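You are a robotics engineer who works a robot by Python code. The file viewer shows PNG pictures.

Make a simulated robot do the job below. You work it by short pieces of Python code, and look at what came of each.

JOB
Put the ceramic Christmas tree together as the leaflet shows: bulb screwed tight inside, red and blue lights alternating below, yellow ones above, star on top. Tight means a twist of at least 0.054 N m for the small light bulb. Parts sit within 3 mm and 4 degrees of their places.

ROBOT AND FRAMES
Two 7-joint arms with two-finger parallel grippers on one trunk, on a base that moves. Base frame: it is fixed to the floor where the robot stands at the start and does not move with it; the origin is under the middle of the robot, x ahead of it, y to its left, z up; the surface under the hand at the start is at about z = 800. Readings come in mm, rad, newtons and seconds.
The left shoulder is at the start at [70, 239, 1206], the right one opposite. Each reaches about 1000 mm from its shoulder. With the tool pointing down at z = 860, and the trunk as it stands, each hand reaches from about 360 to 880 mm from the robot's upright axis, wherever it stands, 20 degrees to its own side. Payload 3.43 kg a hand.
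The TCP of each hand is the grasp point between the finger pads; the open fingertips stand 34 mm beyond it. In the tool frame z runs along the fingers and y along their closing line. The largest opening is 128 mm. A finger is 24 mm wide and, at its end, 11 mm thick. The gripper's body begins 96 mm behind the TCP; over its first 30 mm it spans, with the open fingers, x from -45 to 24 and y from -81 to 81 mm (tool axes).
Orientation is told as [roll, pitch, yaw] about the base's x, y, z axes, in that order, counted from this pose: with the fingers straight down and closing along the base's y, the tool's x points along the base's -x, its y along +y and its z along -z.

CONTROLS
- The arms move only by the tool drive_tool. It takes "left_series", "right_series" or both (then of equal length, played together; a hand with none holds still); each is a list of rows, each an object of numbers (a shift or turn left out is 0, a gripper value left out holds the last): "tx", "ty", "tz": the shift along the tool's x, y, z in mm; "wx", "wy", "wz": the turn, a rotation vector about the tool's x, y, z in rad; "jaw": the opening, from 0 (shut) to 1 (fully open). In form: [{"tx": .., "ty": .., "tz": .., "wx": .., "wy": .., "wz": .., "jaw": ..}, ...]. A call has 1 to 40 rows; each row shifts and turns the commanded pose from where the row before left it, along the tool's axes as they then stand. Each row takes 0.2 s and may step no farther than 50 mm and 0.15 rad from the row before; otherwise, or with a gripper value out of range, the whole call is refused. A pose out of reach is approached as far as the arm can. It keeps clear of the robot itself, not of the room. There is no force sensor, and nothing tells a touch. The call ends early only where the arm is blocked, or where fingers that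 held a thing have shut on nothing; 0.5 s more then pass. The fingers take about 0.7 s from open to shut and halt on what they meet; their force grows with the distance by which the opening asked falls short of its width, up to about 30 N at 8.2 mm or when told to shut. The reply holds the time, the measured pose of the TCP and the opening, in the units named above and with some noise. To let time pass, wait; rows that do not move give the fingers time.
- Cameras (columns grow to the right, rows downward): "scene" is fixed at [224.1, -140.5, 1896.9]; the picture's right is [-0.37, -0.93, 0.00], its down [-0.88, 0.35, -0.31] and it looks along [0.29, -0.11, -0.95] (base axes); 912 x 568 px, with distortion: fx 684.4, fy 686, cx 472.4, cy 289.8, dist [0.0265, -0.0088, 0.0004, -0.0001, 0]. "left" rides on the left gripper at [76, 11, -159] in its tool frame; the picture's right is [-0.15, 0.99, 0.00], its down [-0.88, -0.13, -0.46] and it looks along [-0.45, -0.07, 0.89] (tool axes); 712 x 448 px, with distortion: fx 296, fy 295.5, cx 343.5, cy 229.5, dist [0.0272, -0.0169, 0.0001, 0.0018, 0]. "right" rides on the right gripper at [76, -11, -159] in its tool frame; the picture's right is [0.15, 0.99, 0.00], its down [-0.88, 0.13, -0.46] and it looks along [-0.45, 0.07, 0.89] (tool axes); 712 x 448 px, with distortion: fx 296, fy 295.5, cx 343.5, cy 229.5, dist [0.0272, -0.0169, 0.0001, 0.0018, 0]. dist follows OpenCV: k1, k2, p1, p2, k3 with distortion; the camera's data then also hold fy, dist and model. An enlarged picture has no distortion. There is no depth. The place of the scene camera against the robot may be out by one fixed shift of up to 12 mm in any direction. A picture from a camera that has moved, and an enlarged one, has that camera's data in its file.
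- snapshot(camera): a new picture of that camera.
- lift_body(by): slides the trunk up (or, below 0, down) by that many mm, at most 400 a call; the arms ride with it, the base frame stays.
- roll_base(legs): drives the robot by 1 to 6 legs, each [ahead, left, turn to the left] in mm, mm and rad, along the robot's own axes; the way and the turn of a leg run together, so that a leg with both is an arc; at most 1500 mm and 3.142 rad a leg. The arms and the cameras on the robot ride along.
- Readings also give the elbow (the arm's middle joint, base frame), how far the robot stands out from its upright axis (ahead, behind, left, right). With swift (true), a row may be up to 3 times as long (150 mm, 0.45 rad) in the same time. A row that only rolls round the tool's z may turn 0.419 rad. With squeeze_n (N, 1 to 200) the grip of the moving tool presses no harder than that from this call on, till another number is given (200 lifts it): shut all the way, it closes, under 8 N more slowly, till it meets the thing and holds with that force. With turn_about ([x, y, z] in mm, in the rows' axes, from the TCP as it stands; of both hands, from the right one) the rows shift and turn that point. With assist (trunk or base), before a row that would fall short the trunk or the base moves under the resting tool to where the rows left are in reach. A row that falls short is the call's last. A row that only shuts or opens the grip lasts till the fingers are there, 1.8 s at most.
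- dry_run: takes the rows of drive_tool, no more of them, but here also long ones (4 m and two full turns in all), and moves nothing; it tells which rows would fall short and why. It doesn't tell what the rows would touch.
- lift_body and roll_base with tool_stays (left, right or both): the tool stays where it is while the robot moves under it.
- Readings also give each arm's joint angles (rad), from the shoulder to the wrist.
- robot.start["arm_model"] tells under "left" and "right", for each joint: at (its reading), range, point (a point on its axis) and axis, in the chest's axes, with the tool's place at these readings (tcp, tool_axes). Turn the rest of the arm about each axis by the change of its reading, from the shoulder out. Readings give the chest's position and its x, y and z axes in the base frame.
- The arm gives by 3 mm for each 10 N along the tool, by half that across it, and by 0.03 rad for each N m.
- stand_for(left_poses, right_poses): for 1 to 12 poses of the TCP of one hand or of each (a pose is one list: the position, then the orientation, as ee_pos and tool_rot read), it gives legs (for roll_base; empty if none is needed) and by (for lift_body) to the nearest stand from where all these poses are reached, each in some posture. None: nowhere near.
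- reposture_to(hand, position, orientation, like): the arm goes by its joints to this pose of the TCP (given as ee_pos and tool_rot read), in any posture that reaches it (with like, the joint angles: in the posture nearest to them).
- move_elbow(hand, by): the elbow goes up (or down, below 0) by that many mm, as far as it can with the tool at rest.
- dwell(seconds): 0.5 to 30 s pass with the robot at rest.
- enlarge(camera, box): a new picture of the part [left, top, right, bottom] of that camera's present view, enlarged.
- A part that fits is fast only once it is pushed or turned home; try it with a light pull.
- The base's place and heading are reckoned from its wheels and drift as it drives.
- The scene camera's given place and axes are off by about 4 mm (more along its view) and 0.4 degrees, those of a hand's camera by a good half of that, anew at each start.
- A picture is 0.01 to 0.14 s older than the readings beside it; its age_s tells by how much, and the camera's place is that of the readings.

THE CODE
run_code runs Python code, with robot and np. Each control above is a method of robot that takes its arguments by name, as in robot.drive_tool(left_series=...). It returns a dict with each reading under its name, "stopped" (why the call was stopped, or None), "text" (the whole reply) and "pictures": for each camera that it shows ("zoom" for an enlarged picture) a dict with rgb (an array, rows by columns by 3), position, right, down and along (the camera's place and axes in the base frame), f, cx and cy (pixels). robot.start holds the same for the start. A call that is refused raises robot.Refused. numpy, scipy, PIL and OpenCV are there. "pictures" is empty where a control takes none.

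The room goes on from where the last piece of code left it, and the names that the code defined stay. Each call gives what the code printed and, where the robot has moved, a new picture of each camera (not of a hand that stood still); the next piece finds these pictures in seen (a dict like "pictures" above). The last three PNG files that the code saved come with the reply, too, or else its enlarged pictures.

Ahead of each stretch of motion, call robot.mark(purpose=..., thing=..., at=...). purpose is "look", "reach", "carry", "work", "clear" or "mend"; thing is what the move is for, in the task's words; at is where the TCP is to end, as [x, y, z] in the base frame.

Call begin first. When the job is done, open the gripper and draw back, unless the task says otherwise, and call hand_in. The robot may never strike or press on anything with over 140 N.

Request:
begin()

```text
The code runs in /workdir/runs/start0.
time: 0.0
left_ee_pos: [522.1, -15.7, 1082.4]
left_tool_rot: [0.0, 0.001, 0.002]
left_opening: 127.8
left_joint angles: [1.861, 0.269, -1.63, 1.819, -1.299, 1.52, -1.606]
left_elbow: [473.9, 320.6, 1326.1]
right_ee_pos: [358.3, -484.3, 1118.7]
right_tool_rot: [0.001, 0.003, 0.001]
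right_opening: 127.9
right_joint angles: [0.75, 1.518, -0.236, 2.236, -1.267, 1.993, -2.386]
right_elbow: [114.6, -668.8, 1208.6]
trunk travel left (down, up): [-686.0, 254.0]
robot x, y, heading: [-3.3, 0.7, 0.001]
stands out: [579.0, 299.0, 378.0, 745.0]
chest position: [3.8, -2.2, 1210.3]
chest axes: [[1.0, 0.0, -0.0032], [0.0, 1.0, 0.0019], [0.0032, -0.0019, 1.0]]
at 0 s; pictures: scene, right, left
```

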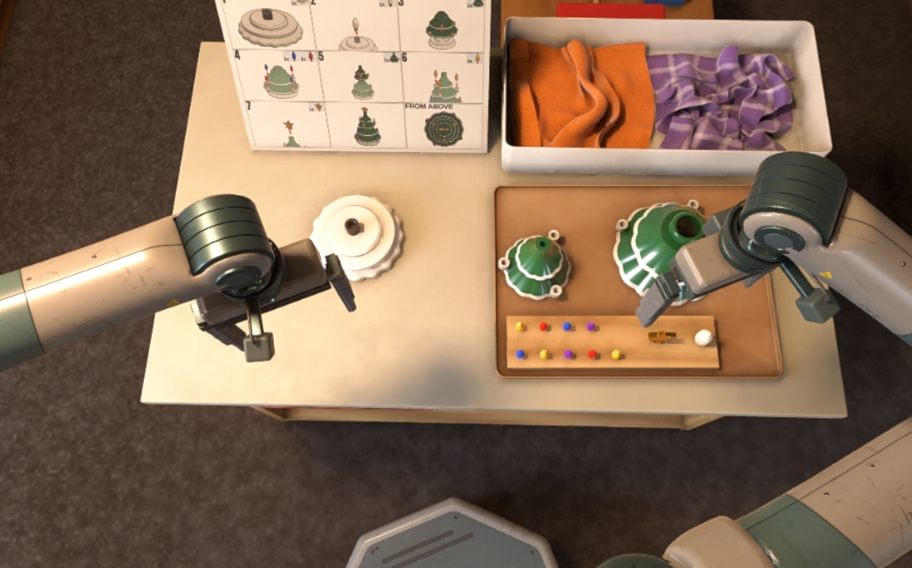

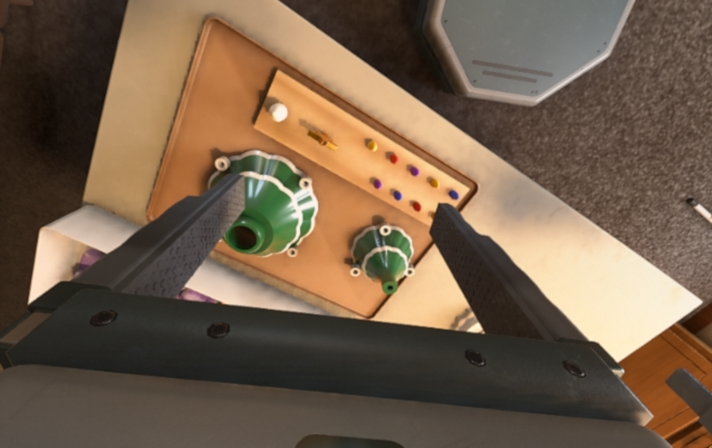

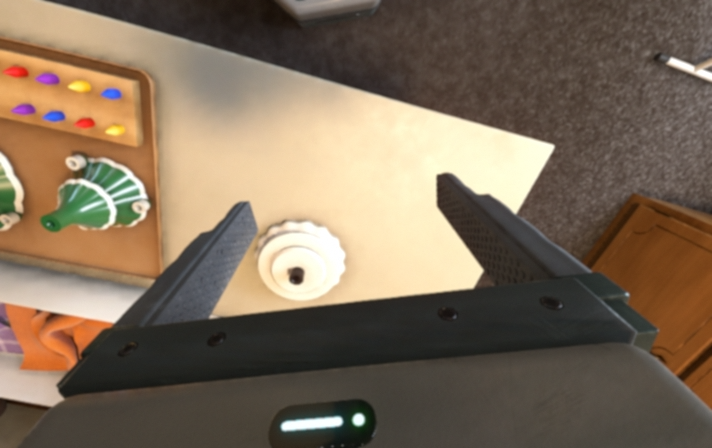

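```python
from PIL import Image
import cv2
print(robot.start.keys())
print(robot.start['arm_model'])
def save(p,name):
    Image.fromarray(np.asarray(p['rgb']).astype(np.uint8)).save(name)
r=robot.enlarge(camera='scene',box=[210,0,500,160]); z=r['pictures']['zoom']; print({k:v for k,v in z.items() if k!='rgb'}, z['rgb'].shape); save(z,'a.png')
r=robot.enlarge(camera='scene',box=[215,0,365,100]); save(r['pictures']['zoom'],'b.png')
r=robot.enlarge(camera='scene',box=[345,0,495,100]); save(r['pictures']['zoom'],'c.png')
print({k:v for k,v in robot.start['pictures']['scene'].items() if k!='rgb'})
```

```text
dict_keys(['stopped', 'text', 'time', 'left_ee_pos', 'left_tool_rot', 'left_opening', 'left_joint angles', 'left_elbow', 'right_ee_pos', 'right_tool_rot', 'right_opening', 'right_joint angles', 'right_elbow', 'trunk travel left (down, up)', 'robot x, y, heading', 'stands out', 'chest position', 'chest axes', 'pictures', 'arm_model'])
{'left': {'at': [1.86017, 0.26913, -1.63031, 1.81916, -1.29835, 1.52001, -1.60553], 'range': [[-1.15192, 2.96706], [-0.40143, 2.56563], [-2.56563, 2.56563], [0.03491, 2.51327], [-2.86234, 2.86234], [-2.00713, 2.00713], [-3.00197, 3.00197]], 'point': [[66.1, 165.6, -3.7], [66.1, 241.7, -3.9], [184.8, 275.9, 31.8], [470.4, 324.4, 115.7], [505.7, 217.6, 119.6], [513.9, -10.9, 108.7], [514.3, -11.0, 53.7]], 'axis': [[0.0, -1.0, 0.0019], [-0.2884, 0.0018, 0.9575], [-0.923, -0.2664, -0.2776], [0.2728, 0.0556, -0.9605], [-0.0361, 0.9982, 0.0475], [0.9993, 0.0358, 0.0057], [-0.0058, 0.003, 1.0]], 'slides': [False, False, False, False, False, False, False], 'tcp': [515.3, -11.6, -127.3], 'tool_axes': [[-1.0, -0.0011, -0.0058], [-0.0011, 1.0, -0.003], [0.0058, -0.003, -1.0]]}, 'right': {'at': [0.75049, 1.51913, -0.23562, 2.23559, -1.26746, 1.99369,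 -2.38639], 'range': [[-1.15192, 2.96706], [-0.40143, 2.56563], [-2.56563, 2.56563], [0.03491, 2.51327], [-2.86234, 2.86234], [-2.00713, 2.00713], [-3.00197, 3.00197]], 'point': [[66.1, -161.0, -3.1], [66.1, -237.2, -3.0], [70.7, -365.5, -7.6], [109.6, -664.6, -2.1], [199.3, -622.5, 51.3], [350.8, -479.2, 145.6], [351.1, -479.4, 90.6]], 'axis': [[0.0, -1.0, 0.0019], [-0.7292, -0.0013, -0.6843], [0.0353, -0.9987, -0.0357], [-0.4943, -0.0485, 0.8679], [0.6619, 0.6263, 0.412], [-0.6855, 0.7281, -0.0055], [0.005, -0.0029, -1.0]], 'slides': [False, False, False, False, False, False, False], 'tcp': [352.0, -479.9, -90.4], 'tool_axes': [[-1.0, -0.0001, -0.005], [-0.0001, 1.0, -0.0029], [0.005, -0.0029, -1.0]]}}
{'position': array([ 224.1, -140.5, 1896.9]), 'right': array([-0.3708, -0.9287,  0.    ]), 'down': array([-0.8835,  0.3528, -0.3082]), 'along': array([ 0.2862, -0.1143, -0.9513]), 'f': 2161.3, 'cx': 824.8, 'cy': 931.2, 'age_s': 0.101} (572, 912, 3)
{'position': array([ 224.1, -140.5, 1896.9]), 'right': array([-0.3708, -0.9287,  0.    ]), 'down': array([-0.8835,  0.3528, -0.3082]), 'along': array([ 0.2862, -0.1143, -0.9513]), 'f': 684.4, 'cx': 472.4, 'cy': 289.8, 'fy': 686.0, 'dist': array([ 0.0265, -0.0088,  0.0004, -0.0001,  0.    ]), 'model': 'radial', 'age_s': 0.101}
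at 0 s; pictures: a.png, b.png, c.png
```

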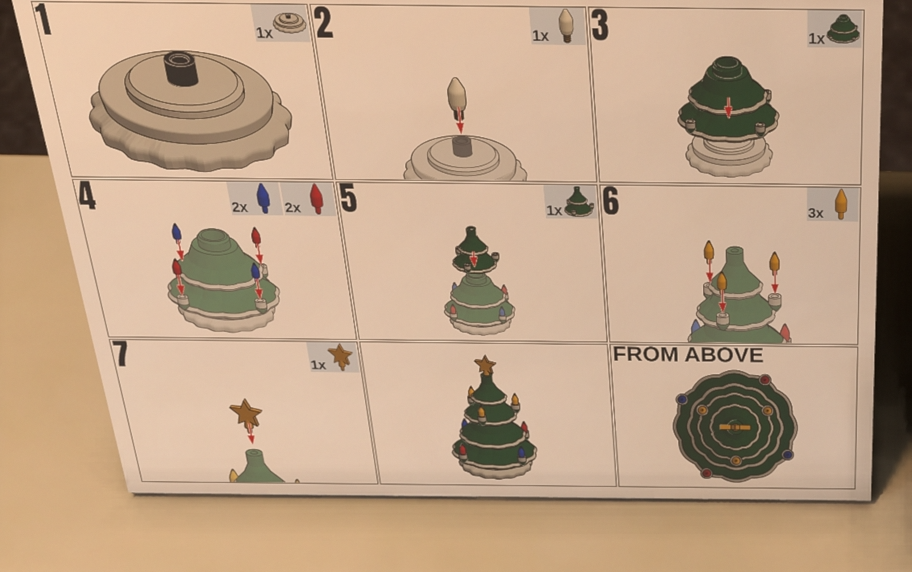

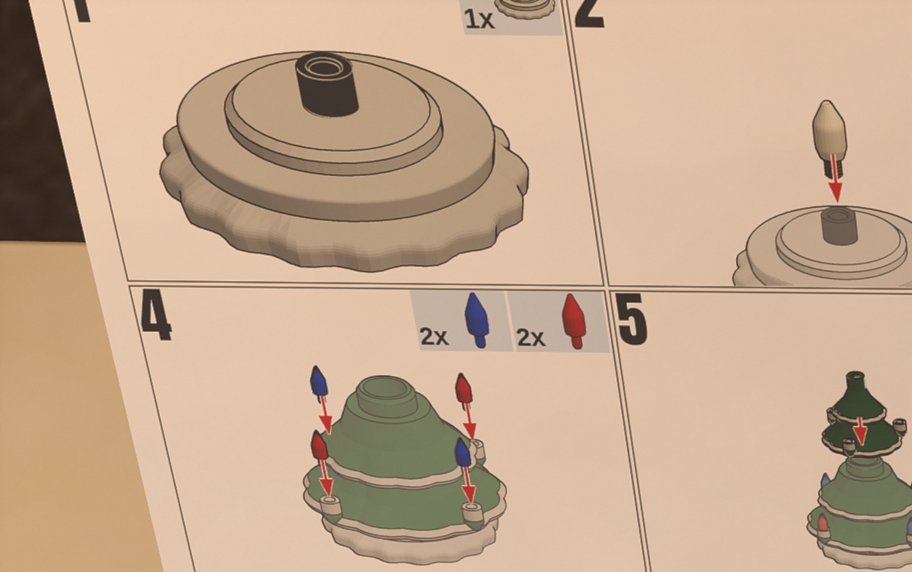

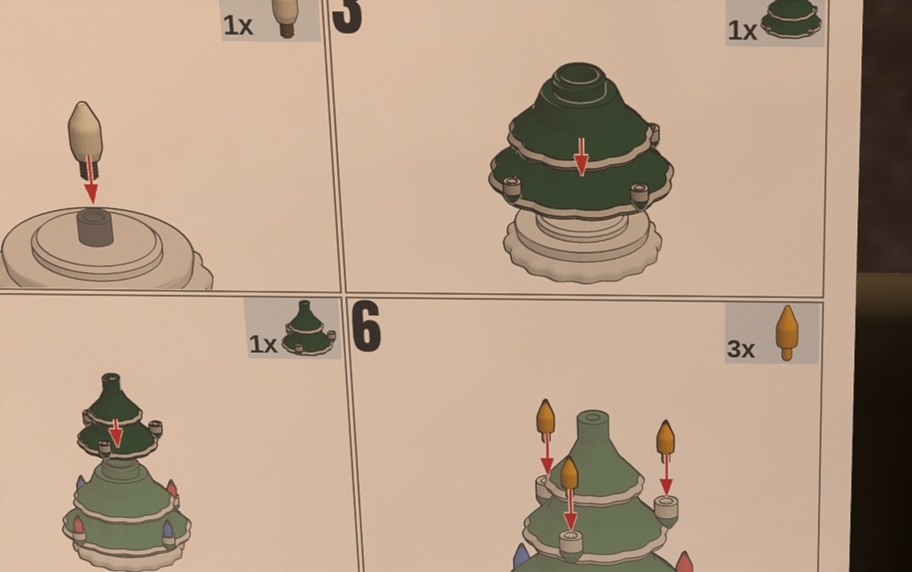

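```python
def zoom(cam,box,name=None):
    r=robot.enlarge(camera=cam,box=box); z=r['pictures']['zoom']
    if name: save(z,name)
    return z
zoom('scene',[398,98,492,154],'a.png')
zoom('scene',[250,95,400,155],'b.png')
zS_base=zoom('scene',[282,190,434,285],'c.png')
```

```text
at 0 s; pictures: a.png, b.png, c.png
```

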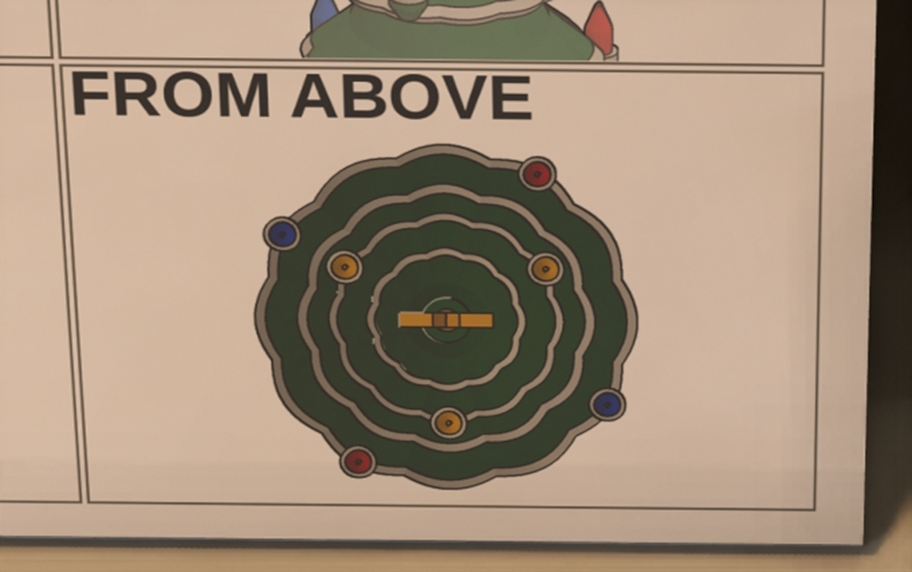

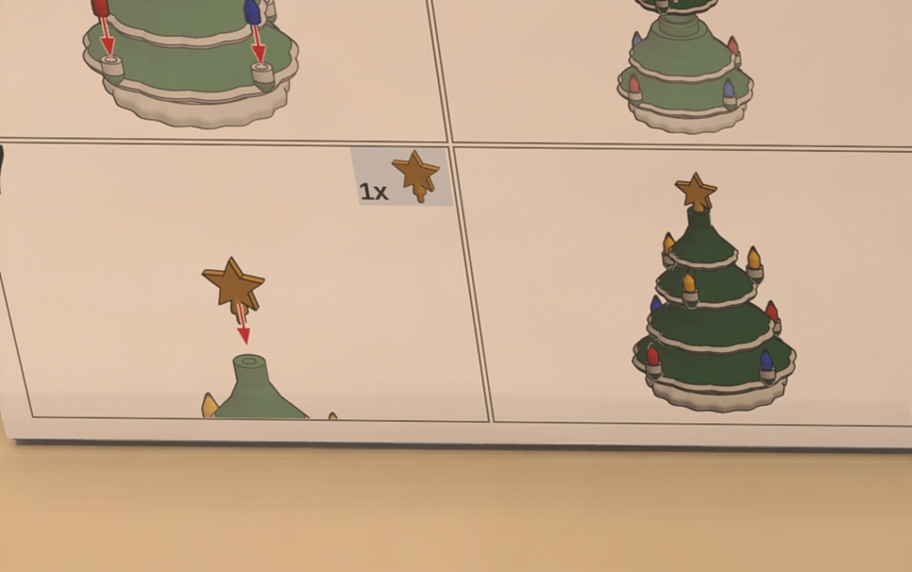

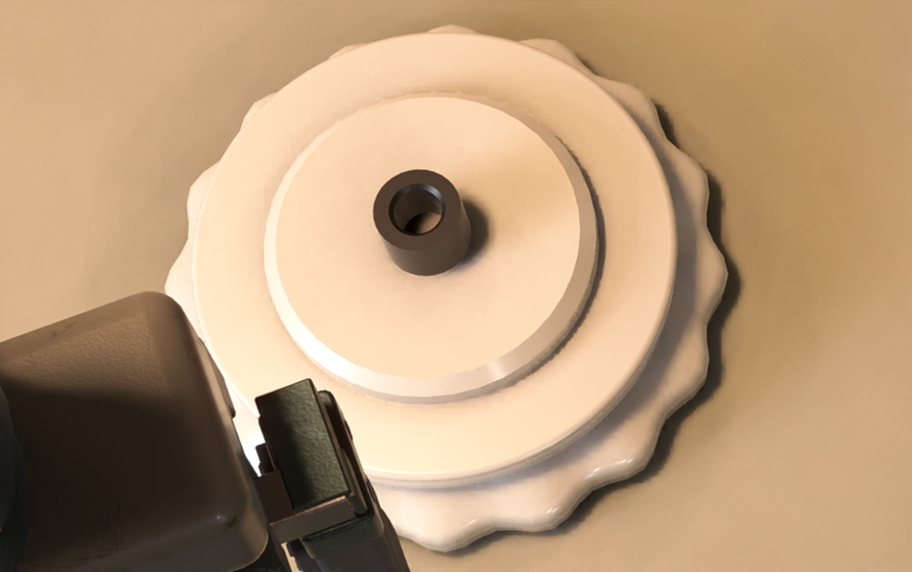

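```python
zS_up=zoom('scene',[470,215,622,310],'a.png')
zS_low=zoom('scene',[590,195,760,310],'b.png')
zS_l=zoom('scene',[490,295,642,390],'c.png')
```

```text
at 0 s; pictures: a.png, b.png, c.png
```

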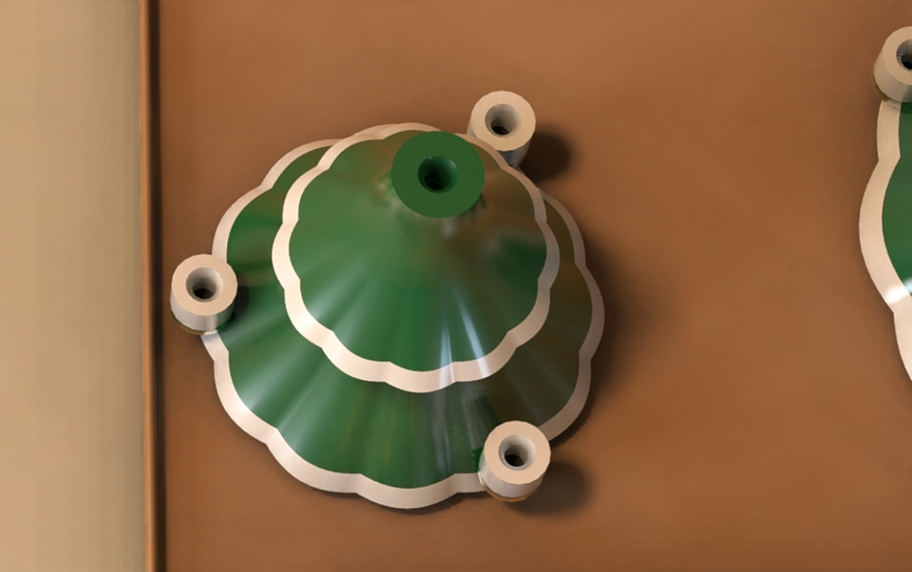

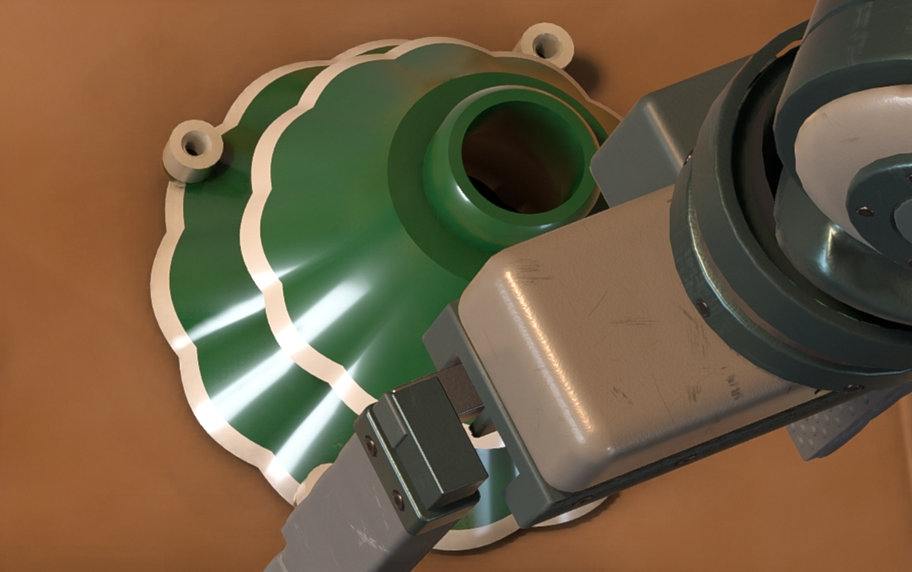

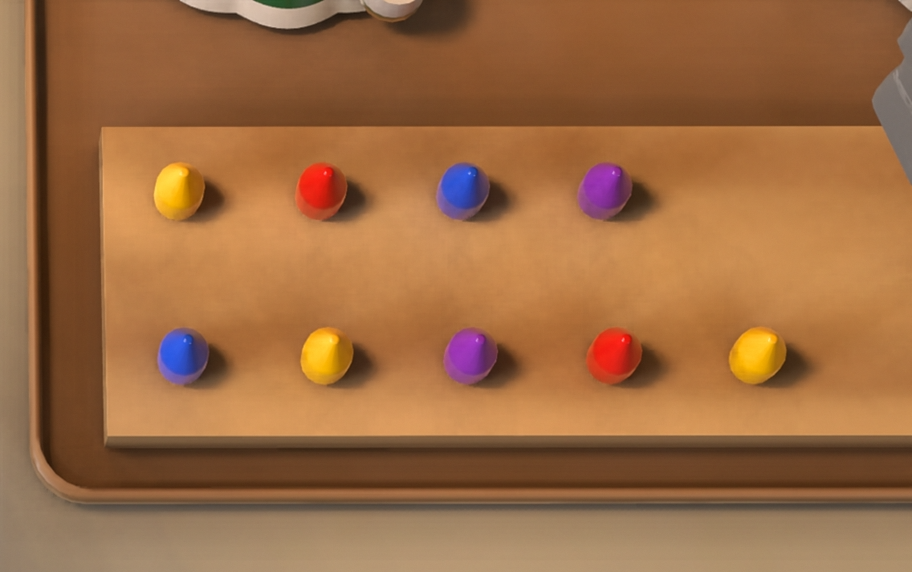

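```python
zS_b=zoom('scene',[610,290,762,385],'a.png')
zR_b=zoom('right',[245,85,365,160],'b.png')
zR_l=zoom('right',[355,130,485,225],'c.png')
```

```text
at 0 s; pictures: a.png, b.png, c.png
```

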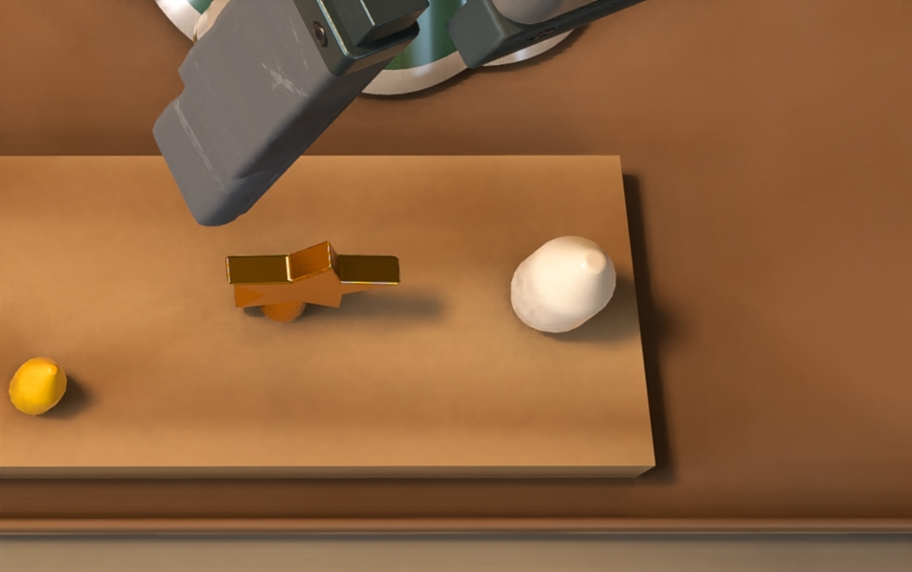

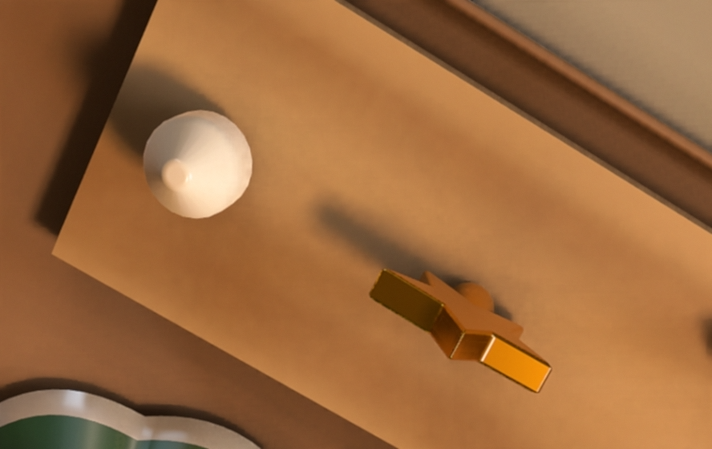

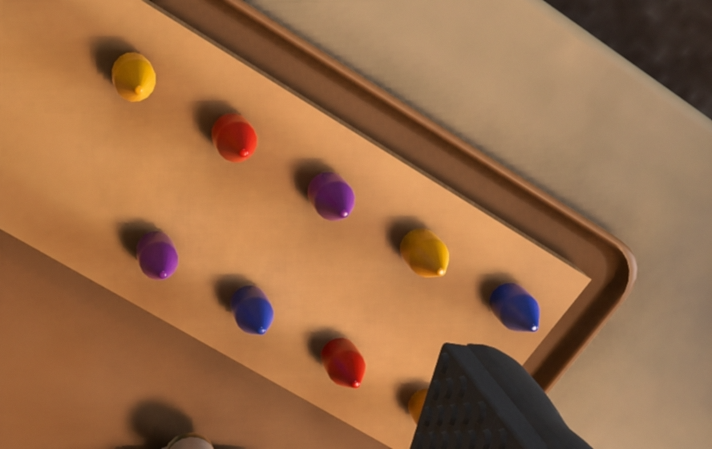

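```python
zR_low=zoom('right',[175,140,355,265],'a.png')
zR_up=zoom('right',[322,218,442,300],'b.png')
zL_base=zoom('left',[230,212,375,305],'c.png')
```

```text
at 0 s; pictures: a.png, b.png, c.png
```

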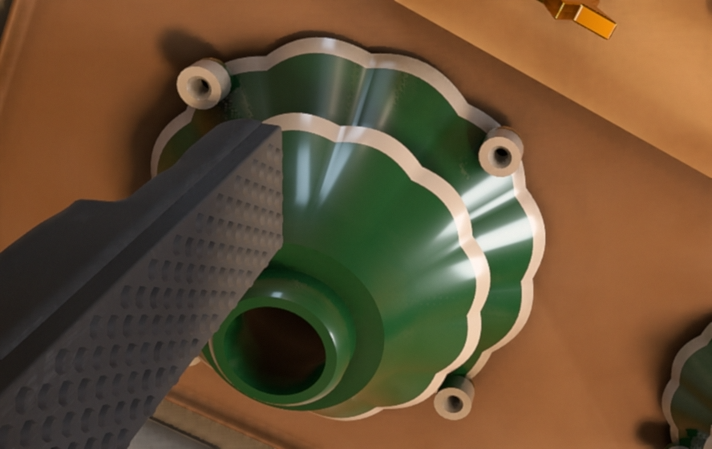

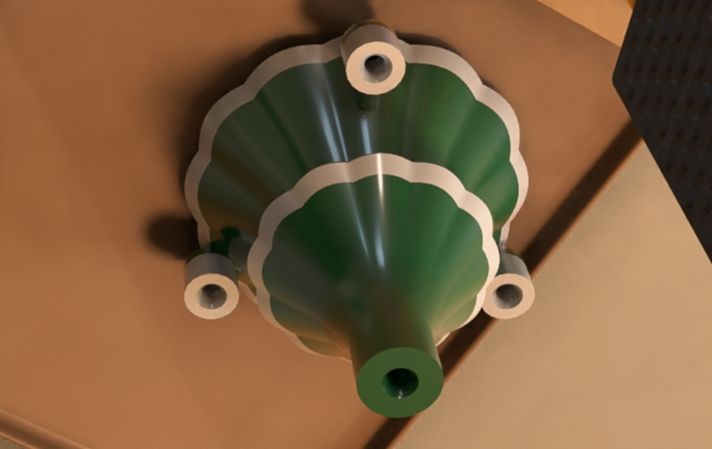

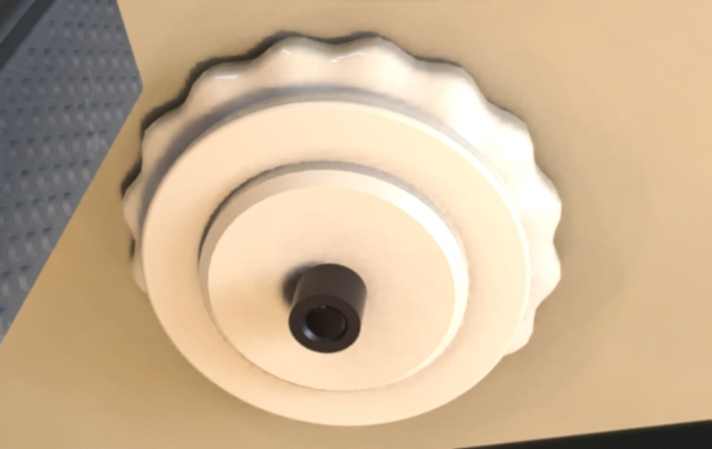

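```python
zL_l=zoom('left',[0,55,140,145],'a.png')
zL_up=zoom('left',[25,145,170,240],'b.png')
```

```text
at 0 s; pictures: a.png, b.png
```

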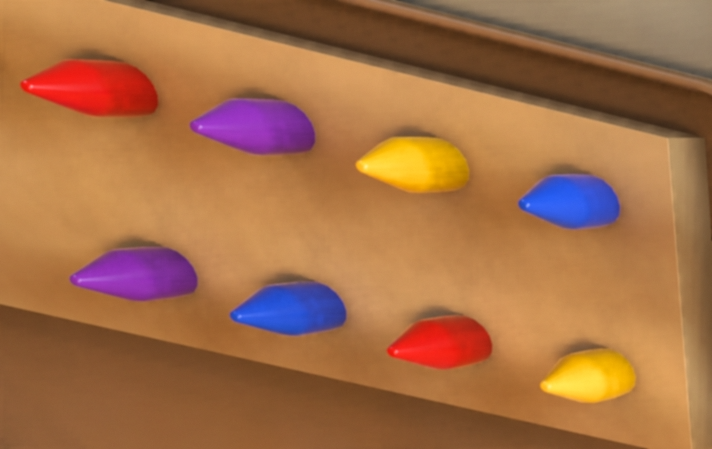

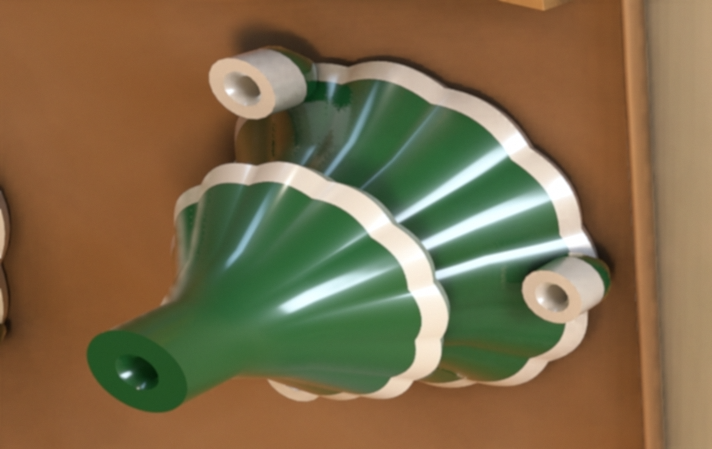

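```python
from scipy.spatial.transform import Rotation as Rot
from scipy.optimize import least_squares
np.set_printoptions(precision=2,suppress=True,linewidth=150)
def camR(p):
    M=np.array([p['right'],p['down'],p['along']]).T
    U,_,Vt=np.linalg.svd(M); return U@Vt
def ray(p,u,v):
    if 'dist' in p:
        K=np.array([[p['f'],0,p['cx']],[0,p['fy'],p['cy']],[0,0,1]])
        x,y=cv2.undistortPoints(np.array([[[u,v]]],float),K,np.array(p['dist']))[0,0]
    else:
        x=(u-p['cx'])/p['f']; y=(v-p['cy'])/p.get('fy',p['f'])
    d=camR(p)@np.array([x,y,1.]); return np.array(p['position'],float),d/np.linalg.norm(d)
def tri(obs):
    A=np.zeros((3,3));b=np.zeros(3);rs=[ray(*o) for o in obs]
    for o,d in rs:
        M=np.eye(3)-np.outer(d,d);A+=M;b+=M@o
    X=np.linalg.solve(A,b)
    return X,[round(float(np.linalg.norm(np.cross(X-o,d))),1) for o,d in rs]
def onz(p,u,v,z):
    o,d=ray(p,u,v); return o+d*(z-o[2])/d[2]
for z in (zS_up,zR_up,zL_up): print({k:v for k,v in z.items() if k!='rgb'})
OBS={
'up_top':[(zS_up,437.5,174),(zR_up,400,382.5),(zL_up,137,371.5)],
'up_a':[(zS_up,517,453),(zR_up,375.5,67.5),(zL_up,241.5,88)],
'up_b':[(zS_up,203.5,285),(zR_up,508,295),(zL_up,552,296)],
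'up_c':[(zS_up,503,121),(zR_up,211,296)],
'sock':[(zS_base,417,209),(zL_base,325,323)],
'lo_a':[(zS_low,195.5,144.5),(zR_low,453,403)],
'lo_top':[(zS_low,524,157),(zR_low,274,351)],
'bulb':[(zS_b,593,260),(zR_b,175,174)],
'star':[(zS_b,330,256),(zR_b,457,346)],
'Y3':[(zS_l,772,339),(zR_l,138,91)],
'R2':[(zS_l,626,339),(zR_l,243,153),(zL_l,25,86)],
'P2':[(zS_l,480,339),(zR_l,343,214),(zL_l,195,126)],
'Y2':[(zS_l,334,339),(zR_l,440,272),(zL_l,360,166)],
'B2':[(zS_l,188,339),(zR_l,533,327),(zL_l,523,205)],
'P1':[(zS_l,614,170),(zR_l,163,274),(zL_l,74,280)],
'B1':[(zS_l,471,170),(zR_l,261,330),(zL_l,235,315)],
'R1':[(zS_l,327,170),(zR_l,356,384),(zL_l,392,350)],
'Y1':[(zS_l,183,170),(zL_l,544,385)],
'blk1':[(zS_l,106,436),(zR_l,590,277),(zL_l,669,138)],
'blk2':[(zS_b,620,155),(zR_b,52,254)],
}
for k,o in OBS.items():
    print(k,*tri(o), tri(o[1:]) if len(o)>2 else '')
```

```text
{'position': array([ 224.1, -140.5, 1896.9]), 'right': array([-0.37, -0.93,  0.  ]), 'down': array([-0.88,  0.35, -0.31]), 'along': array([ 0.29, -0.11, -0.95]), 'f': 4110.3, 'cx': 14.4, 'cy': 449.4, 'age_s': 0.101}
{'position': array([ 282.8, -493.7, 1278.5]), 'right': array([-0.15,  0.99,  0.  ]), 'down': array([0.88, 0.13, 0.46]), 'along': array([ 0.45,  0.07, -0.89]), 'f': 1620.6, 'cx': 146.3, 'cy': 62.9, 'age_s': 0.101}
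{'position': array([ 446.2,   -5.3, 1243. ]), 'right': array([0.14, 0.99, 0.  ]), 'down': array([ 0.88, -0.13,  0.45]), 'along': array([ 0.45, -0.06, -0.89]), 'f': 1402.0, 'cx': 1517.6, 'cy': 399.3, 'age_s': 0.088}
up_top [ 550.41 -383.26  917.64] [4.2, 3.0, 2.6] (array([ 552.34, -381.18,  917.33]), [1.4, 1.4])
up_a [ 495.11 -391.42  836.26] [4.3, 2.8, 2.2] (array([ 497.02, -389.56,  836.16]), [0.7, 0.7])
up_b [ 570.45 -330.71  837.88] [4.0, 2.6, 2.4] (array([ 572.28, -328.89,  837.49]), [1.1, 1.1])
up_c [ 578.54 -427.13  849.64] [1.2, 1.2] 
sock [ 716.35 -121.72  857.14] [1.5, 1.5] 
lo_a [ 552.8  -539.17  852.25] [0.7, 0.7] 
lo_top [ 483.41 -594.94  942.56] [0.2, 0.2] 
bulb [ 333.87 -572.73  878.52] [2.0, 2.0] 
star [ 358.9  -508.85  885.75] [2.3, 2.3] 
Y3 [ 361.73 -438.33  860.34] [2.3, 2.3] 
R2 [ 378.39 -403.36  848.32] [4.2, 2.6, 2.0] (array([ 380.21, -401.36,  848.63]), [0.1, 0.1])
P2 [ 392.42 -367.87  848.84] [4.3, 2.7, 2.1] (array([ 394.25, -365.85,  849.05]), [0.1, 0.1])
Y2 [ 406.36 -332.41  849.7 ] [4.3, 2.5, 2.3] (array([ 408.19, -330.38,  849.85]), [0.0, 0.0])
B2 [ 420.26 -297.04  850.05] [4.2, 2.3, 2.4] (array([ 422.05, -294.99,  850.13]), [0.1, 0.1])
P1 [ 420.44 -419.74  848.62] [3.7, 2.4, 1.8] (array([ 422.  , -417.95,  848.77]), [0.2, 0.2])
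B1 [ 434.3  -384.3   849.03] [3.9, 2.5, 2.0] (array([ 435.87, -382.32,  849.06]), [0.4, 0.4])
R1 [ 448.17 -348.73  849.74] [4.0, 2.5, 2.1] (array([ 449.74, -346.65,  849.69]), [0.5, 0.5])
Y1 [ 462.57 -318.26  840.81] [1.1, 1.1] 
blk1 [ 409.03 -270.95  823.02] [4.0, 2.1, 2.4] (array([ 410.71, -269.11,  823.16]), [0.5, 0.5])
blk2 [ 359.71 -605.99  848.2 ] [2.0, 2.0]
at 0 s; pictures: none, as the robot has not moved
```

```python
for i in range(6):
    r=robot.snapshot(camera='right'); p=r['pictures']['right']
    print([k for k in r.keys()] if i==0 else '', r.get('right_ee_pos'), r.get('right_tool_rot'), p['position'], list(p['along']), list(p['right']))
print(r['text'])
zoom('right',[130,150,330,300],'a.png')
zoom('right',[400,180,600,330],'b.png')
zoom('scene',[170,200,400,370],'c.png')
```

```text
['stopped', 'text', 'taken', 'pictures'] None None [ 282.8 -493.7 1278.5] [np.float64(0.4502), np.float64(0.0687), np.float64(-0.8903)] [np.float64(-0.1465), np.float64(0.9892), np.float64(0.0022)]
 None None [ 282.8 -493.7 1278.5] [np.float64(0.4502), np.float64(0.0687), np.float64(-0.8903)] [np.float64(-0.1465), np.float64(0.9892), np.float64(0.0022)]
 None None [ 282.8 -493.7 1278.5] [np.float64(0.4502), np.float64(0.0687), np.float64(-0.8903)] [np.float64(-0.1465), np.float64(0.9892), np.float64(0.0022)]
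 None None [ 282.8 -493.7 1278.5] [np.float64(0.4502), np.float64(0.0687), np.float64(-0.8903)] [np.float64(-0.1465), np.float64(0.9892), np.float64(0.0022)]
 None None [ 282.8 -493.7 1278.5] [np.float64(0.4502), np.float64(0.0687), np.float64(-0.8903)] [np.float64(-0.1465), np.float64(0.9892), np.float64(0.0022)]
 None None [ 282.8 -493.7 1278.5] [np.float64(0.4502), np.float64(0.0687), np.float64(-0.8903)] [np.float64(-0.1465), np.float64(0.9892), np.float64(0.0022)]
taken
at 0 s; pictures: a.png, b.png, c.png
```

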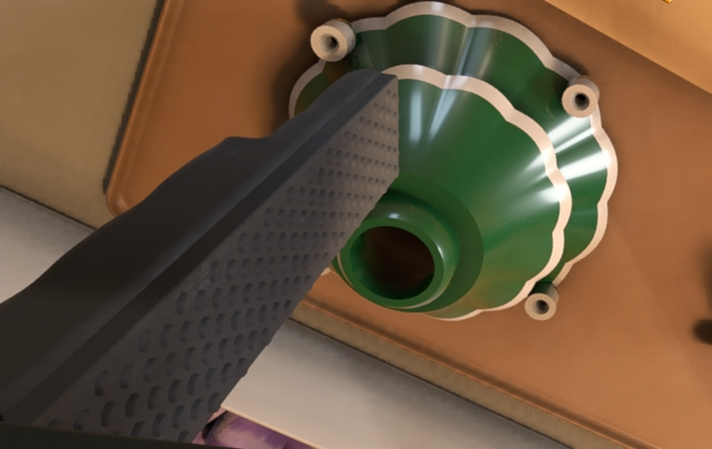

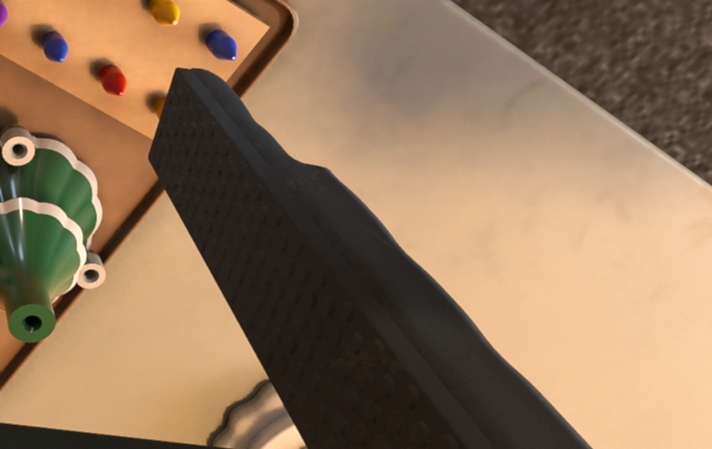

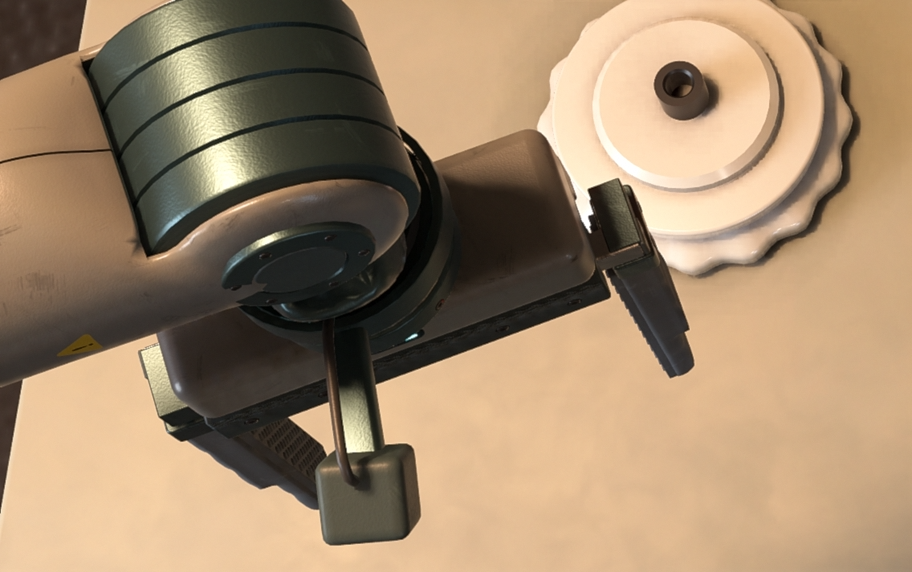

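```python
from scipy.ndimage import map_coordinates, gaussian_filter
R0=np.diag([-1.,1,-1])
def rpy2R(rpy): return Rot.from_euler('xyz',rpy).as_matrix()@R0
def R2rpy(R): return Rot.from_matrix(R@R0).as_euler('xyz')
CAL={'scene':np.zeros(6),'left':np.zeros(6),'right':np.zeros(6)}   # shift (camera axes), rotvec (camera axes)
for n,c in (('zS','scene'),('zR','right'),('zL','left')):
    for k,v in list(globals().items()):
        if k.startswith(n+'_'): v['cam']=c
def zoom(cam,box,name=None):
    r=robot.enlarge(camera=cam,box=[int(round(b)) for b in box]); z=dict(r['pictures']['zoom']); z['cam']=cam
    if name: save(z,name)
    return z
def pose(p,cal=None):
    c=(cal or CAL)[p['cam']]
    if '_R' not in p: p['_R']=camR(p)
    R=p['_R']
    return np.array(p['position'],float)+R@c[:3], R@Rot.from_rotvec(c[3:]).as_matrix()
def norm_xy(p,u,v):
    if 'dist' in p:
        K=np.array([[p['f'],0,p['cx']],[0,p['fy'],p['cy']],[0,0,1]])
        return cv2.undistortPoints(np.array([[[u,v]]],float),K,np.array(p['dist']))[0,0]
    return (u-p['cx'])/p['f'],(v-p['cy'])/p['f']
def ray(p,u,v,cal=None):
    o,R=pose(p,cal); x,y=norm_xy(p,u,v); d=R@np.array([x,y,1.]); return o,d/np.linalg.norm(d)
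def proj(p,X,cal=None):
    o,R=pose(p,cal); X=np.asarray(X,float); Y=(X.reshape(-1,3)-o)@R
    if 'dist' in p:
        K=np.array([[p['f'],0,p['cx']],[0,p['fy'],p['cy']],[0,0,1]])
        uv=cv2.projectPoints(Y,np.zeros(3),np.zeros(3),K,np.array(p['dist']))[0][:,0]
    else: uv=Y[:,:2]/Y[:,2:]*p['f']+[p['cx'],p['cy']]
    return uv.reshape(X.shape[:-1]+(2,))
def circ(C,r,n=72,a0=0,a1=2*np.pi):
    a=np.linspace(a0,a1,n,endpoint=False); return np.asarray(C,float)+r*np.stack([np.cos(a),np.sin(a),0*a],1)
def fitcirc(p,uv,z,r,w=1.2,it=3,fixr=False,n=90):
    """fit a horizontal circle's edge; returns centre pixel, radius, rms, inlier share"""
    if '_g' not in p: p['_g']=gaussian_filter(p['rgb'].astype(float),(1,1,0))
    C=onz(p,uv[0],uv[1],z); a=np.linspace(0,2*np.pi,n,endpoint=False); e=np.stack([np.cos(a),np.sin(a),0*a],1)
    for k in range(it):
        s=np.linspace(-w,w,41); P=C+e[:,None,:]*(r+s)[None,:,None]; q=proj(p,P)
        I=np.stack([map_coordinates(p['_g'][...,c],[q[...,1],q[...,0]],order=1,mode='nearest') for c in range(3)],-1)
        G=np.linalg.norm(np.gradient(np.sqrt(I+4),axis=1),axis=-1); G=gaussian_filter(G,(0,1.0)); j=G.argmax(1); ok=(j>0)&(j<40)
        pts=P[np.arange(n),j][ok,:2]
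        f=lambda x:np.linalg.norm(pts-x[:2],axis=1)-(r if fixr else x[2])
        x=least_squares(f,[C[0],C[1],r],loss='cauchy',f_scale=0.12).x
        C=np.array([x[0],x[1],z]); res=f(x)
        if not fixr: r=x[2]
        w=max(w*0.6,0.6)
    return proj(p,C),r,float(np.median(abs(res))),float((abs(res)<0.25).sum()/n)
def draw(p,items,name,scale=1):
    im=np.ascontiguousarray(p['rgb'].astype(np.uint8)).copy()
    if scale!=1: im=cv2.resize(im,None,fx=scale,fy=scale,interpolation=cv2.INTER_CUBIC)
    for X in items:
        for u,v in proj(p,np.asarray(X,float).reshape(-1,3)):
            if abs(u)<5000 and abs(v)<5000: cv2.circle(im,(int(round(((u+.5)*scale-.5)*16)),int(round(((v+.5)*scale-.5)*16))),14,(0,255,255),-1,cv2.LINE_AA,4)
    Image.fromarray(im).save(name)
RAD={'up_top':(917,11.5),'up_a':(837,9),'up_b':(837,9),'up_c':(837,9),'sock':(850,11.5),'lo_a':(842,9),'lo_top':(934,18.5)}
for k,(z,r) in RAD.items():
    new=[]
    for (p,u,v) in OBS[k]:
        uv,rr,e,fr=fitcirc(p,(u,v),z,r); print(k,p['cam'],(u,v),uv,round(rr,2),round(e,2),round(fr,2)); new.append((p,uv[0],uv[1]))
    OBS[k]=new
```

```text
up_top scene (437.5, 174) [437.39 174.04] 11.93 0.07 0.94
up_top right (400, 382.5) [399.5  381.92] 12.15 0.09 0.78
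up_top left (137, 371.5) [136.99 371.39] 11.7 0.06 1.0
up_a scene (517, 453) [516.93 451.81] 9.1 0.06 0.97
up_a right (375.5, 67.5) [375.1   68.18] 9.25 0.06 0.98
up_a left (241.5, 88) [241.68  88.66] 9.06 0.07 0.98
up_b scene (203.5, 285) [204.21 284.21] 9.1 0.07 0.91
up_b right (508, 295) [506.22 295.86] 9.3 0.09 0.77
up_b left (552, 296) [550.89 296.51] 9.03 0.1 0.82
up_c scene (503, 121) [502.78 120.35] 9.08 0.06 0.83
up_c right (211, 296) [211.05 296.03] 9.19 0.06 0.99
sock scene (417, 209) [416.71 209.64] 12.03 0.07 0.99
sock left (325, 323) [324.25 323.24] 12.0 0.06 0.98
lo_a scene (195.5, 144.5) [196.17 143.74] 9.07 0.09 0.9
lo_a right (453, 403) [452.07 403.62] 9.12 0.11 0.7
lo_top scene (524, 157) [522.83 156.55] 18.61 0.07 1.0
lo_top right (274, 351) [274.33 351.49] 18.38 0.07 0.98
at 0 s; pictures: none, as the robot has not moved
```

```python
SIG={k:(0.7 if k in RAD else 2.0) for k in OBS}
PRI={'scene':np.array([8,8,9,.006,.006,.006]),'left':np.array([1.8,1.8,2.5,.003,.003,.003]),'right':np.array([1.8,1.8,2.5,.003,.003,.003])}
PTS={}
EXTRA=[]
def BA(verbose=True):
    keys=[k for k in OBS if len(OBS[k])>1]; cams=['scene','left','right']
    x0=np.concatenate([CAL[c] for c in cams]+[tri(OBS[k])[0] for k in keys])
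    def un(x): return {c:x[6*i:6*i+6] for i,c in enumerate(cams)},{k:x[18+3*i:21+3*i] for i,k in enumerate(keys)}
    def f(x):
        cal,P=un(x); r=[cal[c]/PRI[c] for c in cams]
        for k in keys:
            for p,u,v in OBS[k]: r.append((proj(p,P[k],cal)-[u,v])/SIG.get(k,1.0))
        for e in EXTRA: r.append(np.atleast_1d(e(cal,P)).ravel())
        return np.concatenate(r)
    s=least_squares(f,x0,x_scale=np.concatenate([PRI[c] for c in cams]+[np.ones(3*len(keys))]),loss='soft_l1',f_scale=2)
    cal,P=un(s.x); CAL.update(cal); PTS.update(P)
    sd=np.sqrt(np.diag(np.linalg.inv(s.jac.T@s.jac))); sc,sp=un(sd)
    for c in cams: print(c,cal[c][:3],np.degrees(cal[c][3:]),'sd',sc[c][:3],np.degrees(sc[c][3:]))
    if verbose:
        for k in keys:
            if verbose is True or k in verbose: print(k,P[k],'sd',sp[k],[round(float(np.linalg.norm(proj(p,P[k])-[u,v])),1) for p,u,v in OBS[k]])
    print('cost',2*s.cost,len(s.fun)-len(s.x))
LK=['Y3','R2','P2','Y2','B2','P1','B1','R1','Y1']
EXTRA.append(lambda cal,P:(np.array([P[k][2] for k in LK])-np.mean([P[k][2] for k in LK]))/0.3)
EXTRA.append(lambda cal,P:np.array([P['up_a'][2]-P['up_b'][2],P['up_a'][2]-P['up_c'][2],P['blk1'][2]-P['blk2'][2]])/0.2)
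BA()
```

```text
scene [-3.84  0.47  3.05] [ 0.14  0.02 -0.08] sd [3.17 3.25 4.09] [0.17 0.16 0.13]
left [ 0.16  0.59 -3.52] [-0.   -0.03 -0.01] sd [1.74 1.49 2.31] [0.14 0.14 0.12]
right [-0.36 -0.69  2.93] [ 0.13 -0.04  0.01] sd [1.72 1.54 2.3 ] [0.14 0.15 0.13]
up_top [ 550.83 -383.44  917.8 ] sd [2.04 1.72 3.02] [0.2, 0.1, 0.1]
up_a [ 495.68 -391.54  837.19] sd [1.97 1.78 3.43] [0.4, 0.0, 0.4]
up_b [ 571.44 -331.53  837.25] sd [2.18 1.68 3.43] [0.2, 0.3, 0.3]
up_c [ 585.64 -427.14  837.19] sd [2.26 1.94 3.43] [0.1, 0.1]
sock [ 714.63 -120.29  863.77] sd [3.05 1.79 3.78] [0.1, 0.1]
lo_a [ 561.32 -542.17  836.56] sd [2.27 2.39 3.6 ] [0.0, 0.0]
lo_top [ 492.3 -600.   924.8] sd [2.04 2.5  3.13] [0.0, 0.1]
bulb [ 337.49 -576.16  863.08] sd [1.91 2.58 4.58] [1.2, 1.0]
star [ 362.72 -510.29  873.07] sd [1.86 2.14 3.79] [1.2, 1.0]
Y3 [ 364.94 -438.31  850.52] sd [1.83 1.91 3.32] [0.8, 0.8]
R2 [ 378.85 -403.05  850.51] sd [1.82 1.79 3.32] [0.4, 0.1, 0.3]
P2 [ 392.85 -367.83  850.49] sd [1.81 1.7  3.31] [0.4, 0.6, 0.5]
Y2 [ 406.82 -332.66  850.54] sd [1.81 1.63 3.31] [0.3, 0.3, 0.2]
B2 [ 420.8  -297.38  850.49] sd [1.82 1.57 3.31] [0.5, 0.6, 0.6]
P1 [ 420.73 -419.47  850.58] sd [1.86 1.86 3.32] [1.9, 1.2, 0.9]
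B1 [ 434.62 -384.25  850.52] sd [1.86 1.76 3.32] [1.6, 0.7, 1.0]
R1 [ 448.57 -348.95  850.53] sd [1.88 1.67 3.32] [1.8, 0.4, 1.3]
Y1 [ 462.58 -313.97  850.56] sd [1.9  1.62 3.32] [1.6, 1.4]
blk1 [ 409.63 -271.34  823.22] sd [1.84 1.59 3.49] [0.3, 1.4, 0.7]
blk2 [ 365.35 -613.34  823.22] sd [1.93 2.74 3.5 ] [1.1, 0.9]
cost 13.948098874898943 54
at 0 s; pictures: none, as the robot has not moved
```

```python
for c in ('left','right'):
    p=robot.start['pictures'][c]; print(c,[list(map(float,p[k])) for k in ('position','right','down','along')])
fR1=zoom('right',[184,165,304,240]); fR2=zoom('right',[375,182,495,257])
fL1=zoom('left',[190,180,310,255]); fL2=zoom('left',[380,153,500,228])
def gam(im,g=0.6): return (255*(im/255.)**g).astype(np.uint8)
def grid(im,step=50):
    im=np.ascontiguousarray(im).copy()
    for x in range(0,im.shape[1],step):
        for y in range(0,im.shape[0],step): cv2.circle(im,(x,y),1,(0,255,255),-1)
    return im
Image.fromarray(np.vstack([gam(fR1['rgb']),gam(fR2['rgb'])])).save('a.png')
Image.fromarray(np.vstack([gam(fL1['rgb']),gam(fL2['rgb'])])).save('b.png')
print(fR1['rgb'].shape)
```

```text
left [[446.2, -5.3, 1243.0], [0.1448, 0.9895, 0.0012], [0.8813, -0.1295, 0.4544], [0.4498, -0.0647, -0.8908]]
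right [[282.8, -493.7, 1278.5], [-0.1465, 0.9892, 0.0022], [0.8809, 0.1294, 0.4554], [0.4502, 0.0687, -0.8903]]
(449, 712, 3)
at 0 s; pictures: a.png, b.png
```

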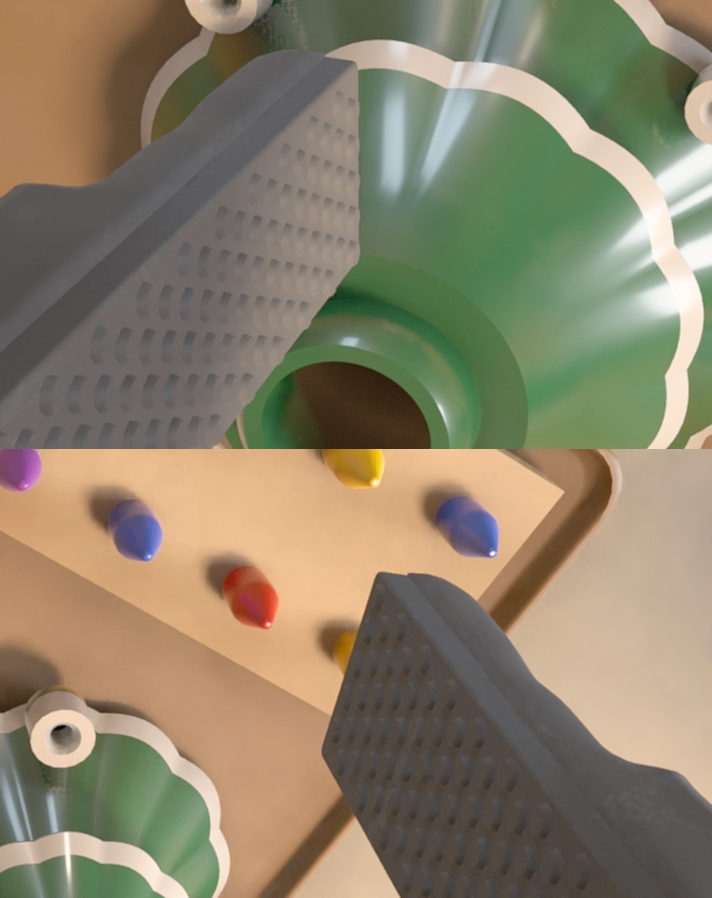

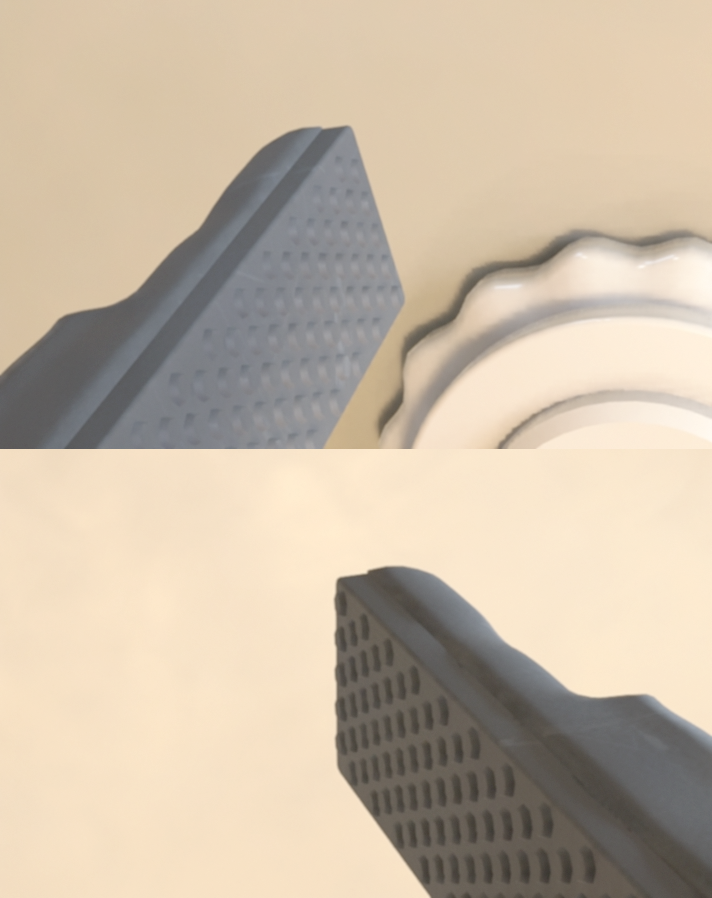

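```python
def mount(s,az=0.1462,tilt=0.4735):
    # s=+1 right, -1 left
    al=np.array([-np.sin(tilt)*np.cos(az),s*np.sin(tilt)*np.sin(az),np.cos(tilt)]); ri=np.array([s*np.sin(az),np.cos(az),0]); dn=np.cross(al,ri)
    return [np.array([76,-11.*s,-159]),np.array([ri,dn,al]).T]
MNT={'right':mount(1),'left':mount(-1)}
def hand(p):
    t,M=MNT[p['cam']]
    if '_R' not in p: p['_R']=camR(p)
    R=p['_R']@M.T; return np.array(p['position'])-R@t,R
for p in (fR1,fL1): print(hand(p)[0],1000*R2rpy(hand(p)[1]))
FT=[(fR1,357,62,1,-1),(fR1,359,263,-1,-1),(fR2,378,123,1,1),(fR2,322,302,-1,1),(fL1,351,125,1,-1),(fL1,405,301,-1,-1),(fL2,337,129,1,1),(fL2,338,320,-1,1)]
def toolray(p,u,v,cal=None):
    o,d=ray(p,u,v,cal); t,R=hand(p); return R.T@(o-t),R.T@d
Z={c:np.zeros(6) for c in CAL}
for p,u,v,sx,sy in FT:
    out=[]
    for cal in (Z,CAL):
        o,d=toolray(p,u,v,cal); out.append(o+d*(34-o[2])/d[2])
    print(p['cam'],*out)
```

```text
[ 358.63 -482.3  1119.45] [2.11 1.01 0.82]
[ 521.96  -16.   1083.86] [1.46 1.59 0.91]
right [  8.91 -68.14  34.  ] [  9.64 -67.69  34.  ]
right [-15.84 -68.04  34.  ] [-14.7  -67.58  34.  ]
right [ 8.75 65.78 34.  ] [ 9.47 64.09 34.  ]
right [-15.15  65.81  34.  ] [-14.02  64.09  34.  ]
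left [  9.98 -65.1   34.  ] [  9.86 -66.26  34.  ]
left [-13.46 -65.23  34.  ] [-14.   -66.39  34.  ]
left [ 9.99 63.88 34.  ] [ 9.89 65.01 34.  ]
left [-13.3   63.89  34.  ] [-13.81  65.02  34.  ]
at 0 s; pictures: none, as the robot has not moved
```

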